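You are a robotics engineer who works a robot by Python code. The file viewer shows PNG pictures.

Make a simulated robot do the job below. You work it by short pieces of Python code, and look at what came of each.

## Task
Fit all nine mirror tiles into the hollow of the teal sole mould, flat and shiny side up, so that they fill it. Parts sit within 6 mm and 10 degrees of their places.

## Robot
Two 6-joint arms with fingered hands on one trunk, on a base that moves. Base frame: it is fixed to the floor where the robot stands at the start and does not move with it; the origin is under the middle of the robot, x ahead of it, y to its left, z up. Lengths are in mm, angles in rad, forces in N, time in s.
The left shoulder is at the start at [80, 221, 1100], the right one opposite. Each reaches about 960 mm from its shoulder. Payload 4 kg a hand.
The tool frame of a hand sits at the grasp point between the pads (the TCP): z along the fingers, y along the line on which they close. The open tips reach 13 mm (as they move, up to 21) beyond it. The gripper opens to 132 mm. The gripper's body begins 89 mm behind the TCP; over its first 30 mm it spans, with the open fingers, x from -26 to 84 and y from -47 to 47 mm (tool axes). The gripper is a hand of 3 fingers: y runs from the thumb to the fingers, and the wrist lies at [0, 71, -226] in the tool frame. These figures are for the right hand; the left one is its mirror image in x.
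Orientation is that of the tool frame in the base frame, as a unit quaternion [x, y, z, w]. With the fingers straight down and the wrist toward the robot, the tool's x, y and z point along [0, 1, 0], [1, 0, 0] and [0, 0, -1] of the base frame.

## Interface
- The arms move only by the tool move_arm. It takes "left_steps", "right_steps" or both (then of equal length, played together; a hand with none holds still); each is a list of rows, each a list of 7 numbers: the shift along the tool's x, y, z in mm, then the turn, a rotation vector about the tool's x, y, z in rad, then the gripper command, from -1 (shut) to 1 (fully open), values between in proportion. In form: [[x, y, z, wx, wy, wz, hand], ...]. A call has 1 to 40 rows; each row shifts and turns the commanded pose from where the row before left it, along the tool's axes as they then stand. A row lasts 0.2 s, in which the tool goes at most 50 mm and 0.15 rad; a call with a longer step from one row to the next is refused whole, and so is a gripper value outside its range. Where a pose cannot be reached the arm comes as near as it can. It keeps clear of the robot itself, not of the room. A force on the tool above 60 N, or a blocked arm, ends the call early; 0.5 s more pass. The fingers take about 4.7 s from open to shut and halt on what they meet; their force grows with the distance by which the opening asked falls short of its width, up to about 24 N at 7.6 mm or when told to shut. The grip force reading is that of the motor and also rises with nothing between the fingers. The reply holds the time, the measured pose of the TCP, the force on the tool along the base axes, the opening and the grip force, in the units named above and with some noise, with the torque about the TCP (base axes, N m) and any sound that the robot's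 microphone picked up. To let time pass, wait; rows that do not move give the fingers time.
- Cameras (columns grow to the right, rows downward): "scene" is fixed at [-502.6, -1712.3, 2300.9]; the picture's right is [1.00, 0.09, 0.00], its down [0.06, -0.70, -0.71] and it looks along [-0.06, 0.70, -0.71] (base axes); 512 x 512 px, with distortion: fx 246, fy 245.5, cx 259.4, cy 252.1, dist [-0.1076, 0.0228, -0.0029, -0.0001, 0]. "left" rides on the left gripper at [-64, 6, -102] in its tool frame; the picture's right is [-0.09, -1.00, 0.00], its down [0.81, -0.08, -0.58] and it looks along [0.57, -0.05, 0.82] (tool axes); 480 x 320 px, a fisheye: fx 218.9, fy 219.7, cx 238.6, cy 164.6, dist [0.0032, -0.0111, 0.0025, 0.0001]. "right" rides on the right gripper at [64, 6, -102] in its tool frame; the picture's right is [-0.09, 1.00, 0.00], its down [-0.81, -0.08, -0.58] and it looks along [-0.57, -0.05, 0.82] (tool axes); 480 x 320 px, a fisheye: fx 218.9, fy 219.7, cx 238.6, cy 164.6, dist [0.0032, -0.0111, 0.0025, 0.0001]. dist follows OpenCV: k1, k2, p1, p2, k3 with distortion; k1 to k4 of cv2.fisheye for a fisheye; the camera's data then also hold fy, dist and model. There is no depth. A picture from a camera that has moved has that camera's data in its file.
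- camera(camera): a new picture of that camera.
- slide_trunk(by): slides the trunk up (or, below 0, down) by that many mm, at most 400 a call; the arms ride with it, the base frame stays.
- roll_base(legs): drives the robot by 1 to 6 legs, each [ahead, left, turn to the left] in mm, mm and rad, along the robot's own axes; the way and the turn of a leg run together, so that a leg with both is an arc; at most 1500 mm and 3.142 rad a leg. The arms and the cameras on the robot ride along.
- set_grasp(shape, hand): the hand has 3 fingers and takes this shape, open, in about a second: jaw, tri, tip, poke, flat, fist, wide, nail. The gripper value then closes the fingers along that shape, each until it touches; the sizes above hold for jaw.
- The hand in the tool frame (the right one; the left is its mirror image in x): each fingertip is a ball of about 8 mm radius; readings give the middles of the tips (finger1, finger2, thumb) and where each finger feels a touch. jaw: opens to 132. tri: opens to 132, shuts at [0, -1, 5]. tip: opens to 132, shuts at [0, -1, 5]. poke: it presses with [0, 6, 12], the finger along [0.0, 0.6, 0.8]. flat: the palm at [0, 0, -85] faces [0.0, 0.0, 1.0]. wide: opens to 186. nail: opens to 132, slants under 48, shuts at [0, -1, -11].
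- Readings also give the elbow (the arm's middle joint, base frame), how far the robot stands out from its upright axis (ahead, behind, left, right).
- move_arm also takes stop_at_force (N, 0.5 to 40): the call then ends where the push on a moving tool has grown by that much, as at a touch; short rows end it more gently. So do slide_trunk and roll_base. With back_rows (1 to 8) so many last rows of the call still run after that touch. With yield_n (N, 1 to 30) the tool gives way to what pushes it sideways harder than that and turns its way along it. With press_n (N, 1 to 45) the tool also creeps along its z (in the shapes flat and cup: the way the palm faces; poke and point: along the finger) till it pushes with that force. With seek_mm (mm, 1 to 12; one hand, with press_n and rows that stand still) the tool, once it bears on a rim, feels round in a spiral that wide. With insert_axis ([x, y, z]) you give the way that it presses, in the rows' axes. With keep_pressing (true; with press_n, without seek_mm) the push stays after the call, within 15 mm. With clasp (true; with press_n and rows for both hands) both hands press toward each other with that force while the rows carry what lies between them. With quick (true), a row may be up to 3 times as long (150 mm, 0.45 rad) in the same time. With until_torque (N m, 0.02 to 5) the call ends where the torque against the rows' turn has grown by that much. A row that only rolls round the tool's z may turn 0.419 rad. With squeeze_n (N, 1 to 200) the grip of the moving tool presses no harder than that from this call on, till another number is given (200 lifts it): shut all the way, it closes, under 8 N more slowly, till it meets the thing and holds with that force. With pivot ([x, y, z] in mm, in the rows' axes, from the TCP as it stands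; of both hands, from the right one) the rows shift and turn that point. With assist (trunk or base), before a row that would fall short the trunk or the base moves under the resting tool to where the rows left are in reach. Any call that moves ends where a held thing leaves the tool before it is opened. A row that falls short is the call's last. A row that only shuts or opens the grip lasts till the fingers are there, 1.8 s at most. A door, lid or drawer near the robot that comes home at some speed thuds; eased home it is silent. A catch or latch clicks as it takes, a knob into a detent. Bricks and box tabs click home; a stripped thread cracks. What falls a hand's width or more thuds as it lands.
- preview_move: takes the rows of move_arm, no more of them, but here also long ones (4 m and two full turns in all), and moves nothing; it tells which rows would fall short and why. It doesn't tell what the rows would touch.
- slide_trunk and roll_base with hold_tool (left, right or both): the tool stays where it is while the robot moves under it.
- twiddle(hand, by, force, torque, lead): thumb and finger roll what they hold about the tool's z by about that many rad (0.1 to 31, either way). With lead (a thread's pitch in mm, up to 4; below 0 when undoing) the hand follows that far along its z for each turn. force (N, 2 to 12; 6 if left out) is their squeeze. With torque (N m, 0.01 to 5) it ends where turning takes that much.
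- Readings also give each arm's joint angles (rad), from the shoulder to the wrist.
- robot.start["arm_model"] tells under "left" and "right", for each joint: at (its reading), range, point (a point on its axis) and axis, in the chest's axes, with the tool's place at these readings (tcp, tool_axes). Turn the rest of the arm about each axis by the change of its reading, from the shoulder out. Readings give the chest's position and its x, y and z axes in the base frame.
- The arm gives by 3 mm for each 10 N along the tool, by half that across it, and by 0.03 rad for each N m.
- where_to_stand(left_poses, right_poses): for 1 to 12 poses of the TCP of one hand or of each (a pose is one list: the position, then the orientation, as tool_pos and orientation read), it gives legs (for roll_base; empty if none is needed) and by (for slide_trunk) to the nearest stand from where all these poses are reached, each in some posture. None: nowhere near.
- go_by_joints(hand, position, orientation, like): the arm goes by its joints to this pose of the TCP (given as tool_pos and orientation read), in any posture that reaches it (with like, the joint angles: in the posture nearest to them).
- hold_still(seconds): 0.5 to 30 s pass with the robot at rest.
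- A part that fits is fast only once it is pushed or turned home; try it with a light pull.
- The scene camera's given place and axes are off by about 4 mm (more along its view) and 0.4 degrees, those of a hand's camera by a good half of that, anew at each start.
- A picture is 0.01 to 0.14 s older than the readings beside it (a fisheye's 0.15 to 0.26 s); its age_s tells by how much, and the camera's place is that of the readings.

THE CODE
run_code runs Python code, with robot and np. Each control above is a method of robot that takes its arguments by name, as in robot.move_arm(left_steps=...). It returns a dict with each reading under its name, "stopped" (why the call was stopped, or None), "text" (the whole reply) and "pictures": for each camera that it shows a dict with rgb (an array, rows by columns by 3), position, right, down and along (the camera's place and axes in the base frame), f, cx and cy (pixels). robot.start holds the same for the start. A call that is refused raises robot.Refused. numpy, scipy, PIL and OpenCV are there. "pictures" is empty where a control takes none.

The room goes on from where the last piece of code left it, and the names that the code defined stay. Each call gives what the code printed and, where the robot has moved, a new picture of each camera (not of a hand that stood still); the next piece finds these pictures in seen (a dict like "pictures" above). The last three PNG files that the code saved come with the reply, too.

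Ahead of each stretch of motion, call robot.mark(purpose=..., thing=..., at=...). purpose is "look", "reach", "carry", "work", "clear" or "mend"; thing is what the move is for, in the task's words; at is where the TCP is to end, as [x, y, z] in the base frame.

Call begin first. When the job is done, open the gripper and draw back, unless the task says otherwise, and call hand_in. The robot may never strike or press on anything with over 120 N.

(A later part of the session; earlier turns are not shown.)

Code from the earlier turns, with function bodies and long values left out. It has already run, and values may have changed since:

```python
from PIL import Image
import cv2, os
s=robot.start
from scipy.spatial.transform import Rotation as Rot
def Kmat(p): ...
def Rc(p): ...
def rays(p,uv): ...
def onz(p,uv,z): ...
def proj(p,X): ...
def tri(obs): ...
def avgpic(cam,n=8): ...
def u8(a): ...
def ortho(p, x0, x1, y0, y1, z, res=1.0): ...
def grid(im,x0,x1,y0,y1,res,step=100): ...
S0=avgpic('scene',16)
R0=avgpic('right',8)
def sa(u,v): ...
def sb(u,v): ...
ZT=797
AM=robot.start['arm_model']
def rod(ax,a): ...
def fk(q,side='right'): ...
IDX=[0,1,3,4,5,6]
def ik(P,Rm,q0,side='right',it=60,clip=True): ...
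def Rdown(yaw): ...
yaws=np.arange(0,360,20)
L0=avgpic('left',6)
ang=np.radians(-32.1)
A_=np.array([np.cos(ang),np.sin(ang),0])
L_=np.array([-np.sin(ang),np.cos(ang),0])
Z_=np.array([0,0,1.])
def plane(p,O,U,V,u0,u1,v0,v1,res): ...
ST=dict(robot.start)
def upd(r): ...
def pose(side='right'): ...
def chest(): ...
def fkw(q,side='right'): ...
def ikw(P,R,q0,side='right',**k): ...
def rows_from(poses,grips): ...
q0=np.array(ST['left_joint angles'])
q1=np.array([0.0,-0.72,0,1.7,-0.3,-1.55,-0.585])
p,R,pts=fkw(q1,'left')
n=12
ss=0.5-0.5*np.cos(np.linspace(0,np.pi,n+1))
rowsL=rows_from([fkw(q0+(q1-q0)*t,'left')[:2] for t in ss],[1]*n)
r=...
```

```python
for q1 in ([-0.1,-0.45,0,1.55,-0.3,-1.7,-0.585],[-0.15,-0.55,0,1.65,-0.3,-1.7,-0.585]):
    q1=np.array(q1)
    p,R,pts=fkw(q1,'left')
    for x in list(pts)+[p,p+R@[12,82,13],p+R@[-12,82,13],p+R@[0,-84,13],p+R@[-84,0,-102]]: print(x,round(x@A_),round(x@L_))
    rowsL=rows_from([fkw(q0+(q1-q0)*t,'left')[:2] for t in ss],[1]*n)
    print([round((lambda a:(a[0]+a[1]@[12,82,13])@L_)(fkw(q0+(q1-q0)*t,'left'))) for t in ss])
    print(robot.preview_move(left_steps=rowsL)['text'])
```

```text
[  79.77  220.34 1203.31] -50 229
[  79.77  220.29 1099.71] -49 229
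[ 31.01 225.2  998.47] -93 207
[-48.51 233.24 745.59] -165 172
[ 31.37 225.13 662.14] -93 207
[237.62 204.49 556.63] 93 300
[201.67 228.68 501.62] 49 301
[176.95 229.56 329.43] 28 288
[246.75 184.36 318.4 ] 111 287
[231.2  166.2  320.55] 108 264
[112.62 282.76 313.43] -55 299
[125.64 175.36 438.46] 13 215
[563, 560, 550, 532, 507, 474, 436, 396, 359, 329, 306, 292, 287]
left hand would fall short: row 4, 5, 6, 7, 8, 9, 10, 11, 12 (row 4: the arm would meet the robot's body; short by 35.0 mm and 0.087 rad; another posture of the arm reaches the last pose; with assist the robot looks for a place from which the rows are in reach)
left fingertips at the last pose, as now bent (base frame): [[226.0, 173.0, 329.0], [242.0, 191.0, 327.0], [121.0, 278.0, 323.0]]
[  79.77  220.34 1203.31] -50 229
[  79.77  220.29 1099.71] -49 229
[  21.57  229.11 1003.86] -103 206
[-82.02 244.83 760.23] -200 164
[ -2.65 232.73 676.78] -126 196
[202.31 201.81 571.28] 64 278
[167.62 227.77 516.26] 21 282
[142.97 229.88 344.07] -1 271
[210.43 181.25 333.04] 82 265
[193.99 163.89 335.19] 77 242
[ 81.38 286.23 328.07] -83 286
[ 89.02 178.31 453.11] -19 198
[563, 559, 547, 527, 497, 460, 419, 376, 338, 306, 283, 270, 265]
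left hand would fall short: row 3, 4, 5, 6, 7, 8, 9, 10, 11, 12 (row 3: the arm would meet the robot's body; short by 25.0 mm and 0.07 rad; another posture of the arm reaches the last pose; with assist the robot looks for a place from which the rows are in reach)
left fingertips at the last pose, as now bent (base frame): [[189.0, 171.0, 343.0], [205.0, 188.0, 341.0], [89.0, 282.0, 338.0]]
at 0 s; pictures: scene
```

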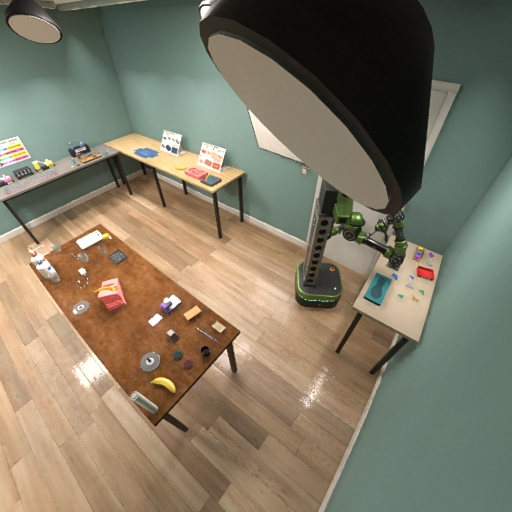

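```python
for q1 in ([-0.3,-0.28,0,1.5,-0.3,-1.9,-0.585],[-0.6,-0.28,0,1.6,-0.3,-1.9,-0.585]):
    q1=np.array(q1)
    p,R,pts=fkw(q1,'left')
    for x in list(pts)+[p,p+R@[12,82,13],p+R@[-12,82,13],p+R@[0,-84,13],p+R@[-84,0,-102]]: print(x,round(x@A_),round(x@L_))
    rowsL=rows_from([fkw(q0+(q1-q0)*t,'left')[:2] for t in ss],[1]*n)
    print([round((lambda a:(a[0]+a[1]@[12,82,13])@L_)(fkw(q0+(q1-q0)*t,'left'))) for t in ss])
    print(np.linalg.norm(np.array(rowsL)[:,:3],axis=1).max(),np.linalg.norm(np.array(rowsL)[:,3:6],axis=1).max())
    print(robot.preview_move(left_steps=rowsL)['text'])
```

```text
[  79.77  220.34 1203.31] -50 229
[  79.76  220.29 1099.71] -49 229
[ 49.99 229.52 991.63] -80 221
[ 15.62 240.21 728.88] -114 212
[101.29 213.61 655.64] -28 235
[309.97 149.11 575.71] 183 291
[274.6  180.51 524.06] 137 299
[239.64 192.13 354.05] 101 290
[301.25 137.85 336.88] 182 277
[283.38 122.04 339.48] 175 254
[182.92 254.65 344.16] 20 313
[187.82 141.37 464.49] 84 220
[563, 560, 551, 534, 509, 475, 435, 394, 355, 321, 297, 282, 277]
44.0919973144695 0.13710289894275532
every row is in reach
left fingertips at the last pose, as now bent (base frame): [[280.0, 129.0, 348.0], [298.0, 145.0, 346.0], [191.0, 249.0, 353.0]]
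[  79.77  220.34 1203.31] -50 229
[  79.74  220.29 1099.71] -50 229
[ 54.03 237.91 991.63] -81 230
[ 24.36 258.28 728.88] -117 232
[104.   203.67 664.96] -20 228
[289.99  76.5  607.24] 205 219
[269.91 113.91 551.54] 168 240
[254.11 125.65 378.71] 148 241
[298.03  54.84 369.1 ] 223 205
[276.12  45.13 370.45] 210 185
[219.51 201.38 361.61] 79 287
[180.64  98.6  485.15] 101 180
[563, 560, 549, 529, 498, 456, 406, 353, 302, 260, 230, 211, 205]
50.44310127877111 0.16612088130304986
every row is in reach
left fingertips at the last pose, as now bent (base frame): [[274.0, 54.0, 379.0], [296.0, 63.0, 377.0], [224.0, 195.0, 372.0]]
at 0 s; pictures: scene
```

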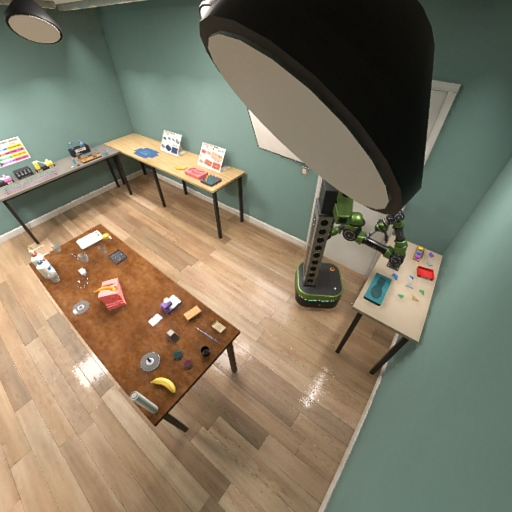

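```python
q1=np.array([-0.22,-0.30,0,1.55,-0.3,-1.9,-0.585])
rowsL=rows_from([fkw(q0+(q1-q0)*t,'left')[:2] for t in ss],[1]*n)
t=robot.preview_move(left_steps=rowsL)['text']; print(t)
if t.startswith('every'):
    robot.mark(purpose='clear',thing='left hand away from the door',at=[float(v) for v in fkw(q1,'left')[0]])
    r=upd(robot.move_arm(left_steps=rowsL)); print(r['text'],r['pictures'].keys())
    if not r['stopped']:
        robot.mark(purpose='reach',thing='mirror tiles',at=[225,-347,1438])
        r=upd(robot.slide_trunk(by=300)); print(r['text'])
        S1=avgpic('scene',12)
        Image.fromarray(u8(S1['rgb'])[220:350,340:455]).resize((115*8,130*8),Image.LANCZOS).save('a.png')
        Image.fromarray(grid(plane(S1,ZT*Z_,A_,L_,300,1050,-600,600,1.1),300,1050,-600,600,1.1)).save('b.png')
```

```text
every row is in reach
left fingertips at the last pose, as now bent (base frame): [[290.0, 144.0, 359.0], [307.0, 161.0, 356.0], [192.0, 257.0, 360.0]]
t: 3.0
left_tool_pos: [248.0, 204.2, 361.2]
left_orientation: [0.921, 0.388, -0.045, 0.013]
left_force: [-0.1, -0.6, -0.4]
left_ft_torque: [-0.02, 0.03, 0.0]
left_opening: 132.0
left_grip_force: 0.0
left_shape: jaw
left_fingertips: [[-11.6, 74.4, 4.6], [11.8, 74.4, 5.0], [-0.4, -75.3, 4.5]]
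left_joint angles: [-0.218, -0.297, 0.0, 1.543, -0.302, -1.895, -0.588]
left_elbow: [9.0, 236.1, 731.5]
right_tool_pos: [225.1, -347.1, 1138.3]
right_orientation: [0.707, 0.707, -0.002, -0.002]
right_force: [-0.1, -0.5, 1.1]
right_ft_torque: [-0.01, 0.03, -0.01]
right_opening: 132.0
right_grip_force: 0.1
right_shape: jaw
right_fingertips: [[11.6, 74.7, 5.3], [-11.9, 73.1, 5.0], [0.2, -75.2, 3.9]]
right_joint angles: [0.532, 1.319, 0.0, 2.3, 0.37, 2.007, -0.26]
right_elbow: [404.9, -409.5, 1045.7]
left joints allow a turn about the tool's z of: [2.094, -2.269]
trunk travel left (down, up): [-353.0, 487.0]
robot x, y, heading: [0.7, -2.8, 0.004]
stands out: [486.0, 290.0, 306.0, 486.0]
chest position: [1.6, -1.3, 1099.6]
chest axes: [[1.0, 0.0, -0.0017], [0.0, 1.0, 0.0007], [0.0017, -0.0007, 1.0]] dict_keys([])
t: 7.5
left_tool_pos: [246.3, 204.0, 661.5]
left_orientation: [0.92, 0.388, -0.045, 0.012]
left_force: [0.7, 0.0, 0.5]
left_ft_torque: [0.0, 0.02, 0.03]
left_opening: 132.0
left_grip_force: 0.0
left_shape: jaw
left_fingertips: [[-11.6, 74.4, 4.6], [11.8, 74.4, 5.0], [-0.4, -75.3, 4.5]]
left_joint angles: [-0.218, -0.297, 0.0, 1.541, -0.302, -1.894, -0.586]
left_elbow: [6.7, 236.4, 1032.3]
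right_tool_pos: [226.3, -347.5, 1438.3]
right_orientation: [0.707, 0.707, -0.002, -0.002]
right_force: [0.0, 0.6, -0.4]
right_ft_torque: [0.03, 0.03, -0.02]
right_opening: 132.0
right_grip_force: 0.1
right_shape: jaw
right_fingertips: [[11.6, 74.7, 5.3], [-11.9, 73.1, 5.0], [0.2, -75.2, 3.9]]
right_joint angles: [0.532, 1.316, 0.0, 2.304, 0.37, 2.007, -0.26]
right_elbow: [400.2, -412.5, 1341.6]
trunk travel left (down, up): [-653.0, 187.0]
robot x, y, heading: [0.7, -2.8, 0.004]
stands out: [486.0, 290.0, 305.0, 486.0]
chest position: [1.7, -1.8, 1400.3]
chest axes: [[1.0, 0.0, -0.0017], [0.0, 1.0, 0.0007], [0.0017, -0.0007, 1.0]]
at 7 s; pictures: scene, right, left, a.png, b.png
```

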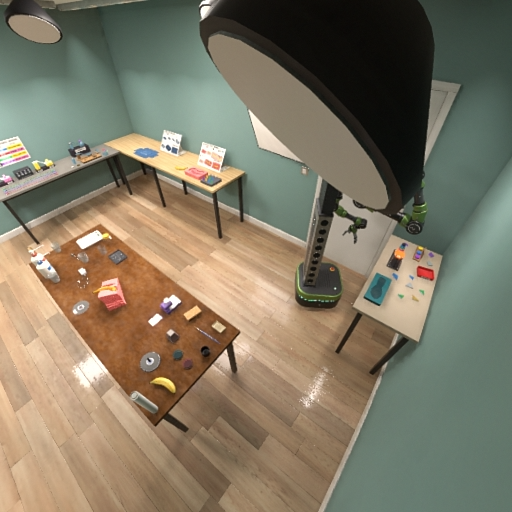

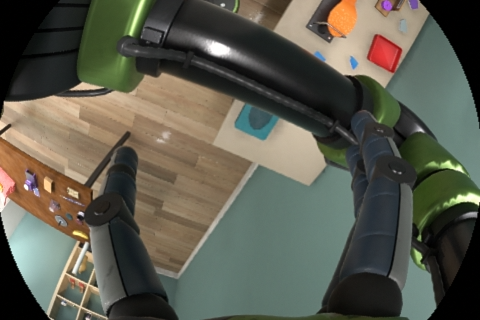

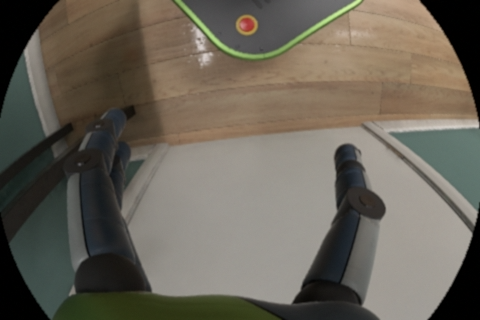

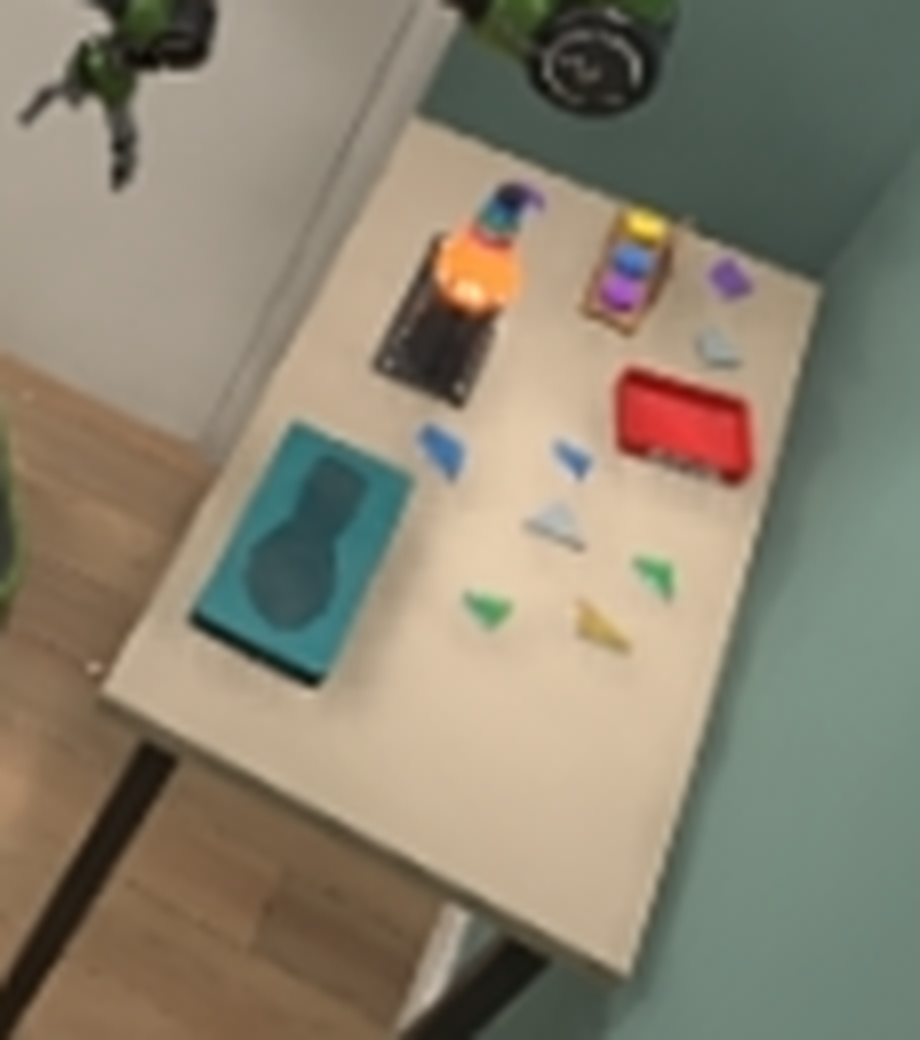

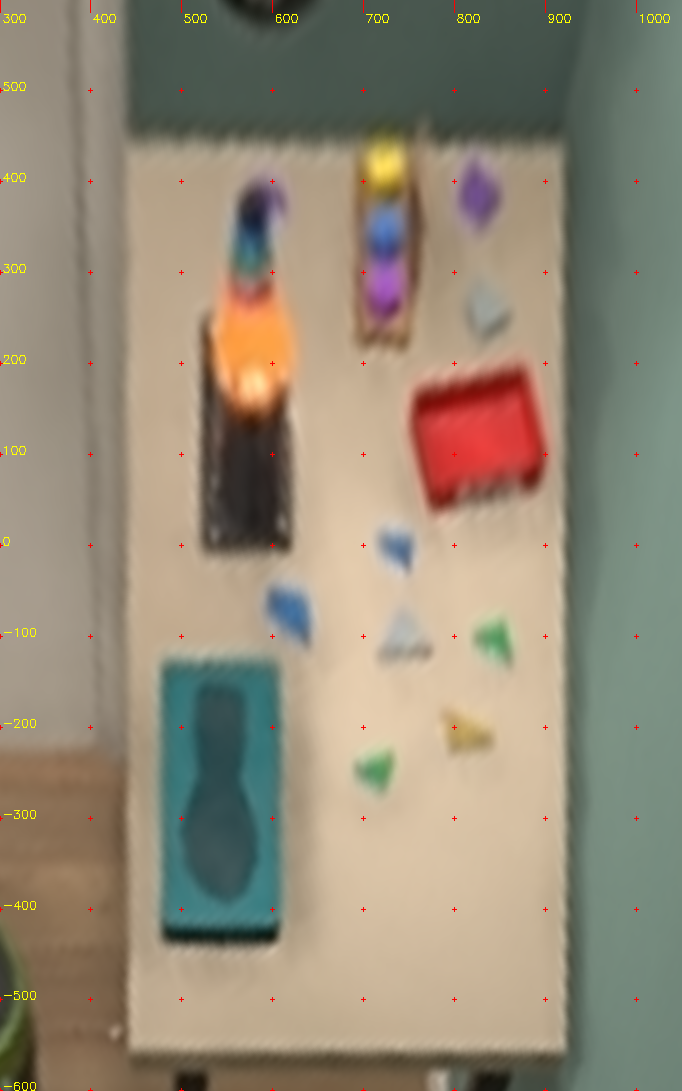

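```python
def W(a,l,z=0): return a*A_+l*L_+z*Z_
def TL(P): P=np.array(P); return np.stack([P[...,:2]@A_[:2],P[...,:2]@L_[:2]],-1)
def quat(R): return [float(v) for v in Rot.from_matrix(R).as_quat()]
def fl(v): return [float(x) for x in v]
import time
t0=time.time()
sh=np.array([80,-221.5,0])
for shp in [(330,30),(310,0)]:
  for nm,tp in [('heel',(541,-185,835)),('heelup',(541,-185,920)),('toe',(541,-390,835)),('blue1',(618,-77,900)),('purple',(827,385,805))]:
    d=W(tp[0]-shp[0],tp[1]-shp[1],tp[2]); az=np.arctan2(d[1],d[0]); out=''
    for y in range(60,301,20):
        r=robot.where_to_stand(right_poses=[fl(sh+d)+quat(Rdown(az+np.radians(y)))])
        out+=' %d:%s'%(y,'ok' if (r.get('legs')==[] and not r.get('by')) else ('t%d'%r['by'] if r.get('legs')==[] else '-'))
    print(shp,nm,round(np.hypot(*d[:2])),out, round(time.time()-t0))
    if time.time()-t0>100: break
print(r)
Image.fromarray(seen['right']['rgb'][0:120,270:450]).resize((1080,720),Image.BICUBIC).save('a.png')
```

```text
(330, 30) heel 301  60:t100 80:ok 100:ok 120:ok 140:ok 160:ok 180:- 200:ok 220:ok 240:ok 260:ok 280:ok 300:t100 4
(330, 30) heelup 301  60:- 80:t100 100:ok 120:ok 140:ok 160:ok 180:- 200:ok 220:ok 240:ok 260:ok 280:t100 300:- 8
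(330, 30) toe 470  60:- 80:- 100:ok 120:ok 140:ok 160:ok 180:- 200:ok 220:ok 240:ok 260:ok 280:- 300:- 12
(330, 30) blue1 307  60:- 80:t100 100:ok 120:ok 140:ok 160:ok 180:- 200:ok 220:ok 240:ok 260:ok 280:t100 300:- 16
(330, 30) purple 611  60:- 80:- 100:- 120:- 140:- 160:t-200 180:- 200:t-200 220:- 240:- 260:- 280:- 300:- 20
(310, 0) heel 296  60:t100 80:ok 100:ok 120:ok 140:ok 160:ok 180:- 200:ok 220:ok 240:ok 260:ok 280:ok 300:t100 24
(310, 0) heelup 296  60:- 80:t100 100:ok 120:ok 140:ok 160:ok 180:- 200:ok 220:ok 240:ok 260:ok 280:t100 300:- 28
(310, 0) toe 453  60:- 80:ok 100:ok 120:ok 140:ok 160:ok 180:- 200:ok 220:ok 240:ok 260:ok 280:ok 300:- 32
(310, 0) blue1 317  60:- 80:t100 100:ok 120:ok 140:ok 160:ok 180:- 200:ok 220:ok 240:ok 260:ok 280:t100 300:- 36
(310, 0) purple 645  60:- 80:- 100:- 120:- 140:- 160:- 180:- 200:- 220:- 240:- 260:- 280:- 300:- 40
{'stopped': None, 'text': 'legs: [[300.0, -75.0, 0.0]]\nby: 0.0', 'legs': [[300.0, -75.0, 0.0]], 'by': 0.0, 'pictures': {}}
at 7 s; pictures: scene, a.png
```

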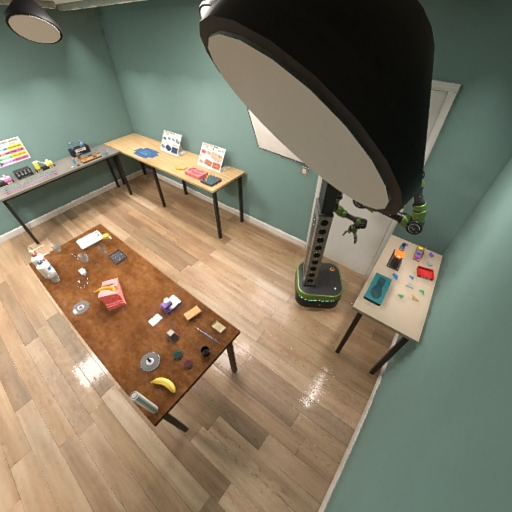

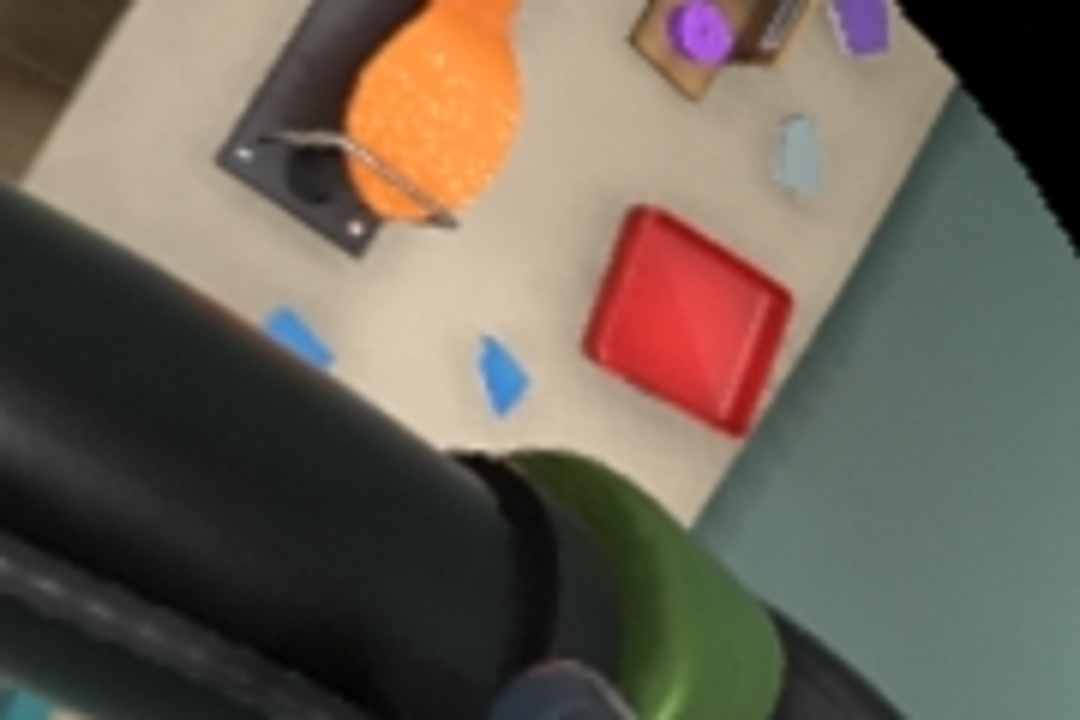

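```python
def sols(P,R,side='right'):
    out=[]
    c,C=chest(); d=C.T@(np.array(P)-c)-np.array([78,-220,0]); az=-np.arctan2(d[1],d[0])
    for q5,q6,q7 in [(2.2,1,1),(-2.2,1,-1),(-.8,-1,-2),(.8,-1,2),(1,.6,2),(-1,.6,-2),(-2.2,-.6,-1),(2.2,-.6,1),(0,-1.7,0)]:
        q,e=ikw(P,R,[np.clip(az,-1.8,1.8),.3,0,1.4,q5,q6,q7],it=40)
        if e<1 and not any(np.abs(q-o).max()<.1 for o in out): out.append(q)
    return out
def jpath(qs,maxd=40,maxr=0.125,side='right',ease=True):
    # poses along a joint-space polyline, eased at both ends
    qs=[np.array(q,float) for q in qs]; Q=[qs[0]]
    for a,b in zip(qs[:-1],qs[1:]): Q+=[a+(b-a)*t for t in np.linspace(0,1,41)[1:]]
    Q=np.array(Q); F=[fkw(q,side) for q in Q]
    c=np.r_[0,np.cumsum([max(np.linalg.norm(a[0]-b[0])/maxd,np.linalg.norm(Rot.from_matrix(a[1].T@b[1]).as_rotvec())/maxr,np.abs(qa-qb).max()/0.2) for a,b,qa,qb in zip(F[:-1],F[1:],Q[:-1],Q[1:])])]
    n=int(np.ceil(c[-1]))+2; w=np.ones(n)
    if n>=5: w[[0,-1]]=.3; w[[1,-2]]=.7
    s_=np.r_[0,np.cumsum(w)]/w.sum()*c[-1]
    QQ=np.array([np.interp(s_,c,Q[:,i]) for i in range(7)]).T
    return [fkw(q,side)[:2] for q in QQ],QQ
qr=np.array(ST['right_joint angles'])
for shp in [(370,30),(390,10)]:
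  for nm,tp in [('heel',(541,-185,835)),('heelup',(541,-185,900)),('blue1',(618,-77,900)),('toe',(541,-390,835)),('purple',(827,385,800))]:
    d=W(tp[0]-shp[0],tp[1]-shp[1],tp[2]); az=np.arctan2(d[1],d[0]); print(shp,nm,round(np.hypot(*d[:2])))
    for y in (85,110,150):
        so=[q for q in sols(sh+d,Rdown(az+np.radians(y))) if q[5]>0]
        if not so: print('   ',y,'no ik'); continue
        ps,QQ=jpath([qr,so[0]],80,.25)
        print('   ',y,so[0],len(ps)-1,robot.preview_move(right_steps=rows_from(ps,[1]*99))['text'].split('\n')[0][:170])
```

```text
(370, 30) heel 275
    85 [ 1.21 -0.24  0.    2.02  2.43  1.94  1.69] 13 every row is in reach
    110 [ 1.2  -0.33  0.    2.09  2.44  1.66  1.38] 14 every row is in reach
    150 [ 1.29 -0.45  0.    2.17  2.69  1.19  0.74] 15 every row is in reach
(370, 30) heelup 275
    85 no ik
    110 [ 1.2  -0.29  0.    2.25  2.42  1.81  1.25] 13 every row is in reach
    150 [ 1.29 -0.42  0.    2.34  2.71  1.37  0.65] 14 every row is in reach
(370, 30) blue1 270
    85 no ik
    110 [ 0.7  -0.3   0.    2.26  2.42  1.81  1.25] 13 every row is in reach
    150 [ 0.8  -0.43  0.    2.35  2.71  1.37  0.66] 14 right hand would fall short: row 14 (row 14: the arm would meet the robot's body; short by 9.0 mm and 0.017 rad; the last pose is in reach with the trunk moved by -50.0 m
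(370, 30) toe 453
    85 [1.59 0.23 0.   1.51 2.44 1.85 1.65] 14 every row is in reach
    110 [1.59 0.14 0.   1.61 2.46 1.59 1.3 ] 14 every row is in reach
    150 [1.65 0.03 0.   1.74 2.73 1.21 0.65] 15 every row is in reach
(370, 30) purple 579
    85 [-0.22  0.66  0.    0.72  2.46  1.55  1.85] 18 every row is in reach
    110 [-0.22  0.53  0.    0.95  2.45  1.35  1.46] 18 every row is in reach
    150 [-0.17  0.39  0.    1.17  2.7   1.    0.73] 20 every row is in reach
(390, 10) heel 247
    85 [ 1.2  -0.32  0.    2.08  2.44  1.95  1.72] 13 every row is in reach
    110 [ 1.18 -0.4   0.    2.14  2.44  1.66  1.42] 14 every row is in reach
    150 [ 1.28 -0.53  0.    2.22  2.67  1.17  0.78] 15 every row is in reach
(390, 10) heelup 247
    85 no ik
    110 [ 1.18 -0.37  0.    2.31  2.42  1.82  1.28] 13 every row is in reach
    150 [ 1.28 -0.5   0.    2.4   2.7   1.35  0.69] 14 every row is in reach
(390, 10) blue1 244
    85 no ik
    110 [ 0.63 -0.38  0.    2.32  2.42  1.82  1.29] 13 every row is in reach
    150 [ 0.73 -0.51  0.    2.4   2.69  1.35  0.69] 14 right hand would fall short: row 13, 14 (row 13: the arm would meet the robot's body; short by 25.0 mm and 0.07 rad; no clear posture reaches the last pose from here; it 
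(390, 10) toe 428
    85 [1.61 0.16 0.   1.6  2.43 1.87 1.64] 14 every row is in reach
    110 [1.61 0.07 0.   1.7  2.46 1.61 1.3 ] 14 every row is in reach
    150 [ 1.67 -0.03  0.    1.82  2.73  1.22  0.65] 15 every row is in reach
(390, 10) purple 576
    85 [-0.27  0.65  0.    0.74  2.46  1.56  1.85] 18 every row is in reach
    110 [-0.27  0.52  0.    0.97  2.45  1.36  1.45] 19 every row is in reach
    150 [-0.22  0.38  0.    1.18  2.7   1.    0.73] 20 every row is in reach
at 7 s; pictures: scene
```

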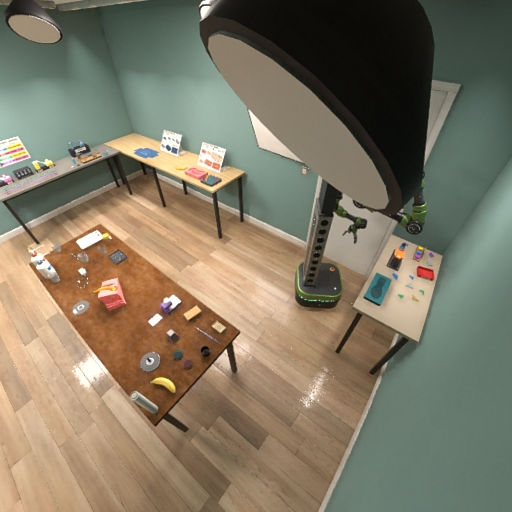

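```python
R1=seen['right']
def s8(u,v): return ((u+.5)/8-.5+340,(v+.5)/8-.5+220)
for nm,o in [('hook',[(R0,sb(1245,165)),(R1,(455/6+269.6,222/6-.4))]),('knob',[(S1,s8(622,285)),(R1,(703/6+269.6,33/6-.4))]),('toe',[(S1,s8(478,268)),(R1,(435/6+269.6,115/6-.4))]),('tray',[(S1,s8(626,368)),(R1,(642/6+269.6,205/6-.4))])]:
    X,e=tri(o); print(nm,TL(X),X[2],e)
robot.mark(purpose='reach',thing='mirror tiles',at=[470,-306,1438])
r=upd(robot.roll_base(legs=[[244,41,0]])); print(r['text'])
CAM=np.array([64,6,-102.])
def RT(yawT,tilt=0,lean=0):
    # yawT: direction of tool y in the table frame, degrees
    return Rdown(np.radians(yawT)+ang)@Rot.from_euler('YX',[tilt,lean],degrees=True).as_matrix()
def campose(a,l,z,yawT,tilt,lean=0):
    R=RT(yawT,tilt,lean); return W(a,l,z)-R@CAM,R
def SH(): c,C=chest(); return c+C@[78.3,-220.1,0]
print(TL(SH()))
for c in [(715,320,1085,180,20),(715,320,1085,165,20),(740,-130,1060,110,20),(740,-130,1060,130,20),(541,-275,1020,90,20),(541,-275,1020,70,20)]:
    P,R=campose(*c); print(c,TL(P),P[2],sols(P,R))
```

```text
hook [615.07  25.48] 918.5668665638605 [3.0, 3.0]
knob [720.34 259.64] 827.5797741268559 [3.4, 3.4]
toe [572.68  66.02] 919.6644361215017 [3.3, 3.3]
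tray [752.08 142.32] 816.5034939057208 [1.0, 1.0]
t: 10.2
left_tool_pos: [483.3, 245.5, 661.2]
left_orientation: [0.919, 0.39, -0.045, 0.013]
left_force: [-0.1, 0.8, -0.3]
left_ft_torque: [-0.02, 0.03, -0.02]
left_opening: 132.0
left_grip_force: 0.1
left_shape: jaw
left_fingertips: [[-11.6, 74.4, 4.6], [11.8, 74.4, 5.0], [-0.4, -75.3, 4.5]]
left_joint angles: [-0.218, -0.298, 0.0, 1.543, -0.302, -1.894, -0.586]
left_elbow: [244.7, 278.8, 1031.5]
right_tool_pos: [462.2, -308.7, 1437.7]
right_orientation: [0.706, 0.708, -0.001, -0.001]
right_force: [-0.3, 0.3, -0.3]
right_ft_torque: [-0.02, 0.01, -0.03]
right_opening: 132.0
right_grip_force: 0.1
right_shape: jaw
right_fingertips: [[11.6, 74.7, 5.3], [-11.9, 73.1, 5.0], [0.2, -75.2, 3.9]]
right_joint angles: [0.534, 1.318, 0.0, 2.304, 0.372, 2.007, -0.262]
right_elbow: [641.4, -368.9, 1343.6]
trunk travel left (down, up): [-653.0, 187.0]
robot x, y, heading: [237.9, 38.7, -0.001]
stands out: [485.0, 290.0, 305.0, 487.0]
chest position: [238.5, 40.1, 1401.0]
chest axes: [[1.0, 0.0035, -0.001], [-0.0035, 1.0, 0.0008], [0.001, -0.0008, 1.0]]
[364.53  16.51]
(715, 320, 1085, 180, 20) [721.   345.25] 967.2620635069945 [array([-0.39,  0.37,  0.  ,  1.65,  2.38,  1.74,  0.59]), array([-0.39,  0.37,  0.  ,  1.65, -0.76, -1.74, -2.56])]
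(715, 320, 1085, 165, 20) [727.33 342.84] 967.2620635069945 [array([-0.36,  0.44,  0.  ,  1.54,  2.33,  1.86,  0.77]), array([-0.36,  0.44,  0.  ,  1.54, -0.81, -1.86, -2.37])]
(740, -130, 1060, 110, 20) [ 765.78 -127.  ] 942.2620635069945 [array([0.68, 0.24, 0.  , 1.76, 2.34, 1.83, 0.7 ]), array([ 0.68,  0.24,  0.  ,  1.76, -0.8 , -1.83, -2.44])]
(740, -130, 1060, 130, 20) [ 763.2  -118.36] 942.2620635069945 [array([0.64, 0.14, 0.  , 1.89, 2.44, 1.66, 0.47]), array([ 0.64,  0.14,  0.  ,  1.89, -0.7 , -1.66, -2.67])]
(541, -275, 1020, 90, 20) [ 566.25 -281.  ] 902.2620635069945 [array([ 1.25, -0.03,  0.  ,  1.97,  2.41,  1.64,  0.59]), array([ 1.25, -0.03,  0.  ,  1.97, -0.73, -1.64, -2.55])]
(541, -275, 1020, 70, 20) [ 562.68 -289.28] 902.2620635069945 [array([1.3 , 0.07, 0.  , 1.86, 2.34, 1.83, 0.8 ]), array([ 1.3 ,  0.07,  0.  ,  1.86, -0.8 , -1.83, -2.34])]
at 10 s; pictures: scene, right, left
```

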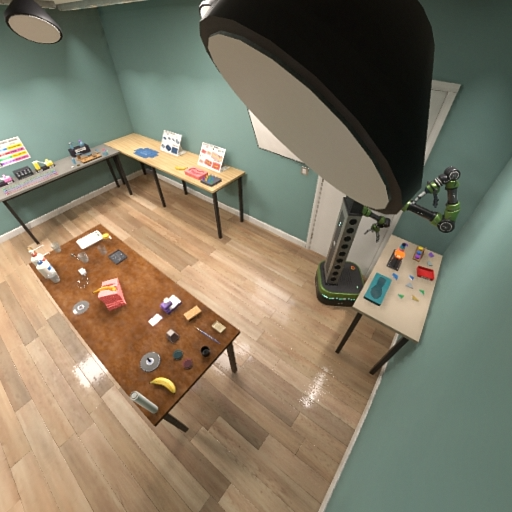

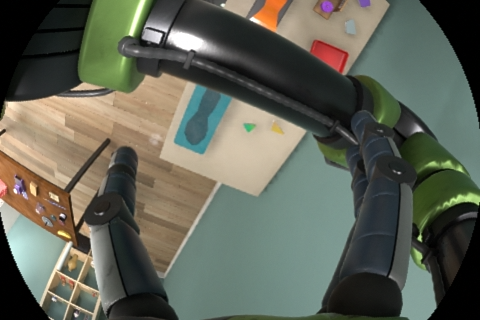

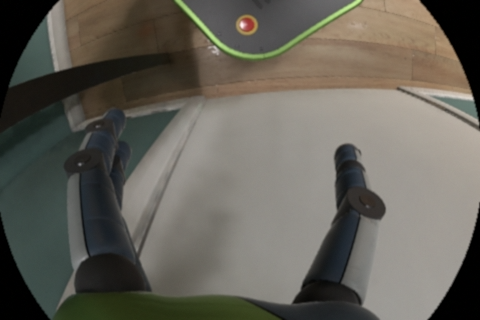

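```python
HP=np.array([[12,82,13],[-12,82,13],[0,-84,13],[84,0,-102],[0,0,20]])
def show_path(QQ,step=2):
    for q in list(QQ[::step])+[QQ[-1]]:
        p,R,pts=fkw(q); print('tcp',TL(p).round(),round(p[2]),'elb',TL(pts[3]).round(),round(pts[3][2]),'wr',TL(pts[5]).round(),round(pts[5][2]),q)
def qnow(): return np.array(ST['right_joint angles'])
def jrows(Pt,Rt,qs,**k):
    ps,QQ=jpath([qnow()]+qs,**k)
    p0,R0_=pose(); n=len(ps)-1
    d0=p0-ps[0][0]; d1=Pt-ps[-1][0]
    r0=Rot.from_matrix(R0_@ps[0][1].T).as_rotvec(); r1=Rot.from_matrix(Rt@ps[-1][1].T).as_rotvec()
    out=[(p+d0*(1-i/n)+d1*i/n,Rot.from_rotvec(r0*(1-i/n)+r1*i/n).as_matrix()@Rot.from_matrix(R).as_matrix()) for i,(p,R) in enumerate(ps)]
    return out,QQ
def brief(r=None):
    p,R=pose(); y=R[:,1]
    print('t',ST['t'],'stop',ST['stopped'],'tcp',TL(p),round(p[2],1),'yaw',round(np.degrees(np.arctan2(y@L_,y@A_)),1),'z',(np.r_[TL(R[:,2])]*57.3).round(1),'F',ST['right_force'],'open',ST['right_opening'],'grip',ST['right_grip_force'],'q',qnow())
PICS={}
def snap(name,n=6):
    PICS[name]=avgpic('right',n); PICS[name]['tool']=pose(); PICS[name]['tips']=ST['right_fingertips']; return PICS[name]
def big(p,fn,k=3): Image.fromarray(u8(p['rgb'])).resize((480*k,320*k),Image.BICUBIC).save(fn)
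P,R=campose(715,320,1085,175,20); q=[q for q in sols(P,R) if q[5]>0][0]
ps,QQ=jrows(P,R,[q]); show_path(QQ)
rows=rows_from(ps,[1]*99); t=robot.preview_move(right_steps=rows)['text']; print(len(rows),t)
mx=max(TL(fkw(q_)[2][5])[0] for q_ in QQ); mx2=max(TL(p_+HP@R_.T)[:,0].max() for p_,R_ in ps); print(mx,mx2)
if t.startswith('every') and mx<860 and mx2<915:
    robot.mark(purpose='look',thing='far mirror tiles',at=fl(P))
    upd(robot.set_grasp(shape='nail',hand='right'))
    r=upd(robot.move_arm(right_steps=rows)); brief(); print(P,ST['right_tool_pos'],ST['right_fingertips'])
    big(snap('far'),'a.png')
```

```text
tcp [553. -14.] 1439 elb [737.  28.] 1344 wr [613.  24.] 1665 [ 0.53  1.32  0.    2.3   0.37  2.01 -0.26]
tcp [563. -23.] 1440 elb [734.  42.] 1329 wr [632.  35.] 1658 [ 0.49  1.28  0.    2.27  0.46  2.   -0.22]
tcp [592. -37.] 1439 elb [724.  70.] 1300 wr [669.  62.] 1640 [ 0.42  1.2   0.    2.21  0.63  1.98 -0.14]
tcp [633. -41.] 1435 elb [710.  96.] 1272 wr [702.  94.] 1616 [ 0.34  1.12  0.    2.15  0.8   1.96 -0.07]
tcp [680. -32.] 1423 elb [691. 120.] 1244 wr [730. 132.] 1586 [0.26 1.04 0.   2.09 0.97 1.94 0.01]
tcp [731.  -9.] 1401 elb [669. 141.] 1217 wr [751. 174.] 1550 [0.18 0.96 0.   2.03 1.15 1.92 0.09]
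tcp [779.  29.] 1367 elb [644. 158.] 1191 wr [764. 218.] 1508 [0.1  0.88 0.   1.97 1.32 1.9  0.17]
tcp [816.  79.] 1321 elb [616. 170.] 1166 wr [768. 263.] 1461 [0.01 0.8  0.   1.91 1.5  1.88 0.25]
tcp [837. 134.] 1267 elb [589. 178.] 1145 wr [763. 304.] 1413 [-0.06  0.72  0.    1.85  1.66  1.86  0.33]
tcp [842. 187.] 1208 elb [563. 181.] 1126 wr [752. 339.] 1366 [-0.13  0.65  0.    1.8   1.81  1.84  0.4 ]
tcp [831. 237.] 1148 elb [538. 181.] 1110 wr [735. 369.] 1319 [-0.2   0.58  0.    1.75  1.96  1.83  0.46]
tcp [806. 282.] 1086 elb [514. 178.] 1095 wr [714. 394.] 1272 [-0.26  0.52  0.    1.7   2.09  1.81  0.52]
tcp [770. 318.] 1026 elb [491. 171.] 1082 wr [688. 414.] 1226 [-0.32  0.46  0.    1.65  2.23  1.8   0.59]
tcp [731. 341.] 976 elb [472. 164.] 1072 wr [664. 426.] 1186 [-0.38  0.41  0.    1.62  2.34  1.78  0.64]
tcp [723. 345.] 967 elb [469. 163.] 1070 wr [659. 428.] 1179 [-0.38  0.4   0.    1.61  2.36  1.78  0.65]
27 every row is in reach
right fingertips at the last pose, as now bent (base frame): [[729.0, -56.0, 967.0], [743.0, -38.0, 959.0], [855.0, -137.0, 964.0]]
767.8883286512585 908.2470742848341
t 17.8 stop None tcp [722.59 344.33] 967.7 yaw 174.8 z [ -1.7 -19.5] F [0.8, 0.3, 0.1] open 132.0 grip 0.0 q [-0.39  0.39  0.    1.62  2.36  1.79  0.65]
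[795.76 -92.35 967.26] [795.1, -92.3, 967.7] [[11.6, 74.7, 5.3], [-11.9, 73.1, 5.0], [0.2, -75.2, 3.9]]
at 18 s; pictures: scene, right, a.png
```

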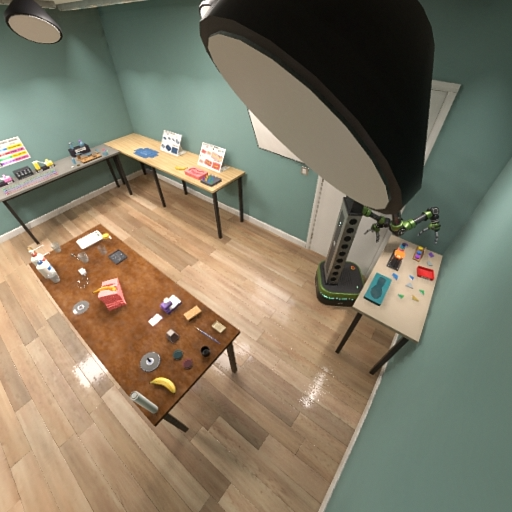

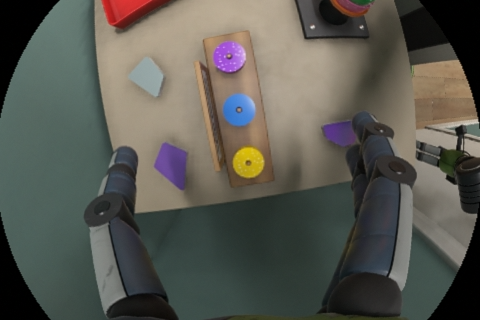

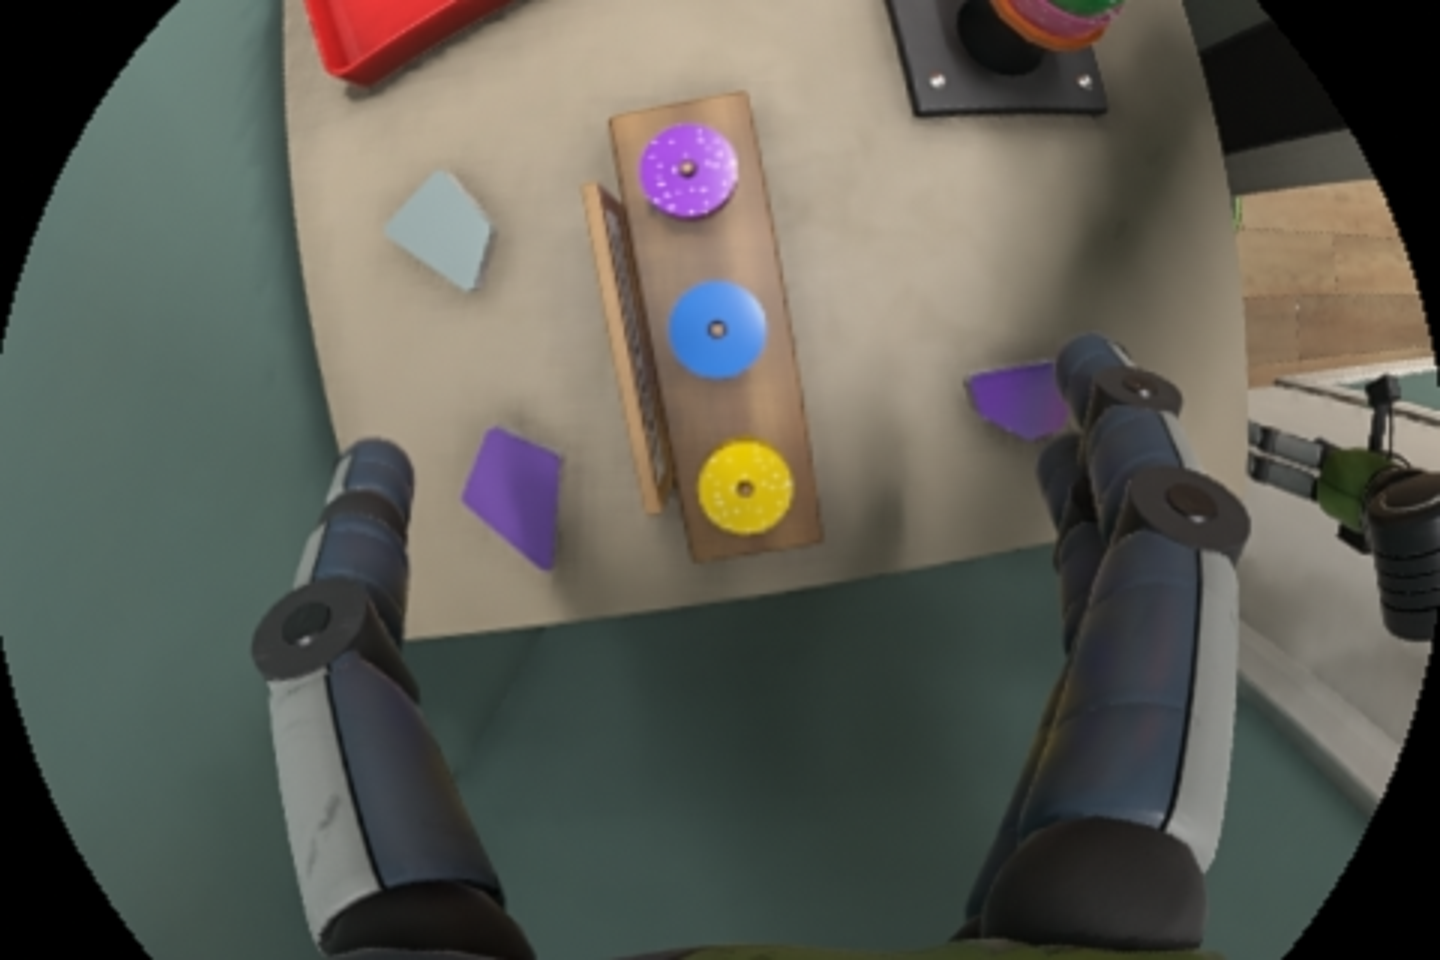

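```python
p=PICS['far']; Pt,Rt=p['tool']
RCT=Rot.from_quat(s['right_orientation']).as_matrix().T@Rc(s['pictures']['right'])
print(RCT,Rt.T@Rc(p),Rt.T@(p['position']-Pt))
def vcam(P,R):
    q={k:v for k,v in PICS['far'].items() if k!='rgb'}; M=R@RCT
    q.update(position=P+R@CAM,right=M[:,0],down=M[:,1],along=M[:,2]); return q
free=np.zeros((320,480),np.uint8); cv2.circle(free,(239,163),232,1,-1)
cv2.fillPoly(free,[np.array([(110,145),(138,145),(137,225),(180,320),(0,320),(0,200)]),np.array([(350,110),(380,110),(420,170),(480,200),(480,320),(315,320),(352,220),(344,155)])],0)
free[[0,-1],:]=0; free[:,[0,-1]]=0
DT=cv2.distanceTransform(free,cv2.DIST_L2,5)
pts=np.array([W(a+38*np.cos(t),l+38*np.sin(t),800) for a,l in [(618,-77),(738,-8),(745,-108),(846,-108),(812,-207),(714,-250)] for t in np.arange(0,6.28,.6)])
best=[]
for z in (1030,1050,1070):
  for yaw in (110,125,140):
    for tilt in (20,27):
      for a in range(700,781,15):
        for l in range(-180,-80,15):
            uv=proj(vcam(*campose(a,l,z,yaw,tilt)),pts).round().astype(int)
            best.append((DT[uv[:,1].clip(0,319),uv[:,0].clip(0,479)].min(),z,yaw,tilt,a,l))
for z in (1030,1050,1070): print(sorted([b for b in best if b[1]==z])[-4:])
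Image.fromarray(grid(plane(p,802*Z_,A_,L_,540,900,200,450,.3),540,900,200,450,.3,50)).save('a.png')
```

```text
[[-0.09 -0.81 -0.57]
 [ 1.   -0.08 -0.06]
 [ 0.   -0.58  0.82]] [[-0.09 -0.82 -0.57]
 [ 1.   -0.08 -0.05]
 [-0.   -0.57  0.82]] [  61.9     2.89 -101.78]
[(np.float32(0.0), 1030, 140, 27, 775, -135), (np.float32(0.0), 1030, 140, 27, 775, -120), (np.float32(0.0), 1030, 140, 27, 775, -105), (np.float32(0.0), 1030, 140, 27, 775, -90)]
[(np.float32(1.0), 1050, 140, 27, 730, -90), (np.float32(1.0), 1050, 140, 27, 760, -105), (np.float32(3.0), 1050, 140, 27, 745, -105), (np.float32(5.0), 1050, 140, 27, 745, -90)]
[(np.float32(6.3938), 1070, 125, 20, 745, -105), (np.float32(6.5906997), 1070, 140, 20, 715, -120), (np.float32(7.0), 1070, 140, 27, 760, -105), (np.float32(12.0), 1070, 140, 27, 745, -90)]
at 18 s; pictures: a.png
```

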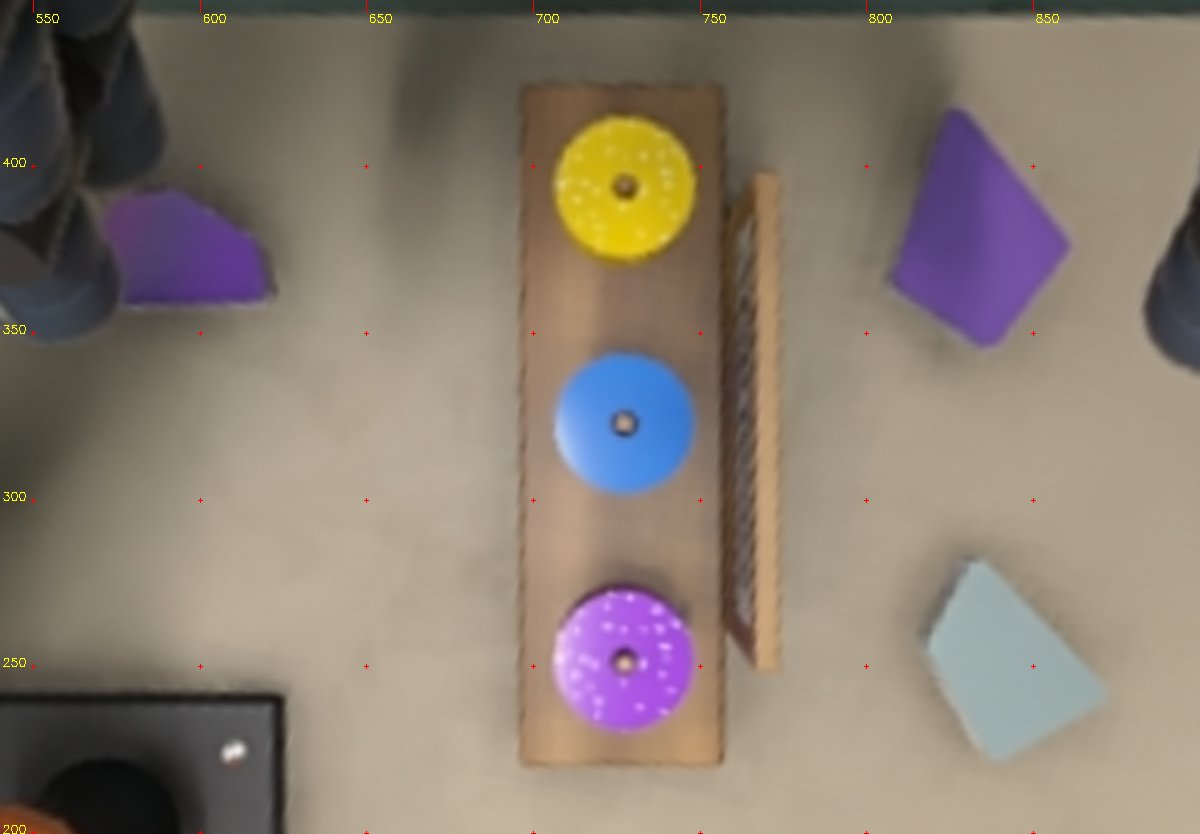

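```python
from scipy.spatial.transform import Slerp
from scipy.ndimage import gaussian_filter1d
def cpath(wps,maxd=42,maxr=0.13,blend=25,start=None,vend=None):
    # wps: list of (P,R); smooth path with rounded corners, eased at the ends
    wps=[start or pose()]+list(wps); Ps=[];Qs=[]
    for (p0,r0),(p1,r1) in zip(wps[:-1],wps[1:]):
        p0=np.array(p0,float);p1=np.array(p1,float)
        m=max(2,int(max(np.linalg.norm(p1-p0),np.linalg.norm(Rot.from_matrix(r0.T@r1).as_rotvec())*maxd/maxr)*2))
        t=np.linspace(0,1,m+1)[:-1]
        Ps.append(p0+np.outer(t,p1-p0)); Qs.append(Slerp([0,1],Rot.from_matrix([r0,r1]))(t).as_quat())
    Ps=np.vstack(Ps+[np.array(wps[-1][0],float)[None]]); Qs=np.vstack(Qs+[Rot.from_matrix(wps[-1][1]).as_quat()[None]])
    for i in range(1,len(Qs)):
        if Qs[i]@Qs[i-1]<0: Qs[i]*=-1
    X=np.c_[Ps,Qs]
    if len(wps)>2 and blend>0:
        k=min(len(X)-1,int(blend*4)+1)
        Xp=np.vstack([2*X[0]-X[k:0:-1],X,2*X[-1]-X[-2:-k-2:-1]])
        X=gaussian_filter1d(Xp,min(blend,k/4.1),axis=0)[k:-k]
    RR=Rot.from_quat(X[:,3:])
    c=np.r_[0,np.cumsum(np.maximum(np.linalg.norm(np.diff(X[:,:3],axis=0),axis=1)/maxd,(RR[:-1].inv()*RR[1:]).magnitude()/maxr)+1e-9)]
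    n=int(np.ceil(c[-1]))+2; w=np.ones(n)
    if n>=4: w[[0,-1]]=.3; w[[1,-2]]=.7
    else: w[[0,-1]]=.5
    s_=np.clip(np.r_[0,np.cumsum(w)]/w.sum()*c[-1],0,c[-1])
    Rs=Slerp(c,RR)(s_).as_matrix()
    return [(np.array([np.interp(u,c,X[:,i]) for i in range(3)]),r) for u,r in zip(s_,Rs)]
def track(ps,q=None):
    q=qnow() if q is None else q; QQ=[];E=[]
    for p_,r_ in ps:
        q,e=ikw(p_,r_,q); QQ.append(q);E.append(e)
    return np.array(QQ),max(E)
def run(ps,g,check=True,**k):
    g=[g]*(len(ps)-1) if np.isscalar(g) else g
    rows=rows_from(ps,g)
    if check:
        t=robot.preview_move(right_steps=rows[:40])['text']
        if not t.startswith('every'): print(t); raise Exception('not in reach')
    r=upd(robot.move_arm(right_steps=rows,**k)); brief()
    for kk in r:
        if 'sound' in kk or 'heard' in kk: print(kk,r[kk])
    return r
P,R=campose(745,-95,1068,140,27)
ps=cpath([(W(755,180,985),RT(162,23)),(P,R)],blend=80); QQ,e=track(ps); show_path(QQ); print(e)
robot.mark(purpose='look',thing='near mirror tiles',at=fl(P))
run(ps,1); p=snap('near'); big(p,'a.png')
Pt,Rt=p['tool']; print(Rt.T@(p['position']-Pt),p['position']-(Pt+Rt@CAM),Rot.from_matrix(Rc(p)@(Rt@RCT).T).as_rotvec()*1000)
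Image.fromarray(grid(plane(p,802*Z_,A_,L_,560,900,-300,40,.3),560,900,-300,40,.3,50)).save('b.png')
```

```text
tcp [723. 344.] 968 elb [469. 162.] 1069 wr [659. 428.] 1180 [-0.39  0.39  0.    1.62  2.36  1.79  0.65]
tcp [730. 305.] 972 elb [469. 144.] 1061 wr [672. 394.] 1183 [-0.32  0.35  0.    1.7   2.35  1.81  0.61]
tcp [745. 227.] 980 elb [467. 112.] 1051 wr [698. 327.] 1189 [-0.19  0.28  0.    1.82  2.34  1.84  0.53]
tcp [754. 148.] 980 elb [461.  82.] 1042 wr [720. 256.] 1187 [-0.03  0.21  0.    1.91  2.33  1.83  0.47]
tcp [756.  68.] 970 elb [449.  55.] 1035 wr [736. 184.] 1175 [0.14 0.14 0.   1.96 2.34 1.79 0.42]
tcp [756. -11.] 959 elb [442.  36.] 1032 wr [752. 109.] 1162 [0.33 0.11 0.   1.96 2.36 1.73 0.38]
tcp [756. -79.] 950 elb [443.  23.] 1032 wr [766.  45.] 1151 [0.5  0.11 0.   1.93 2.38 1.67 0.35]
tcp [756. -91.] 948 elb [445.  21.] 1033 wr [768.  33.] 1149 [0.53 0.11 0.   1.92 2.38 1.65 0.35]
0.0052762355399774055
t 20.9 stop None tcp [758.99 -89.68] 949.5 yaw 140.4 z [-16.7 -20.1] F [0.5, 0.0, 0.7] open 132.0 grip 0.0 q [0.52 0.11 0.   1.92 2.38 1.66 0.34]
[  62.78    6.28 -100.3 ] [ 0.2   0.37 -2.07] [-0.92  3.94 -1.22]
at 21 s; pictures: scene, right, a.png, b.png
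```

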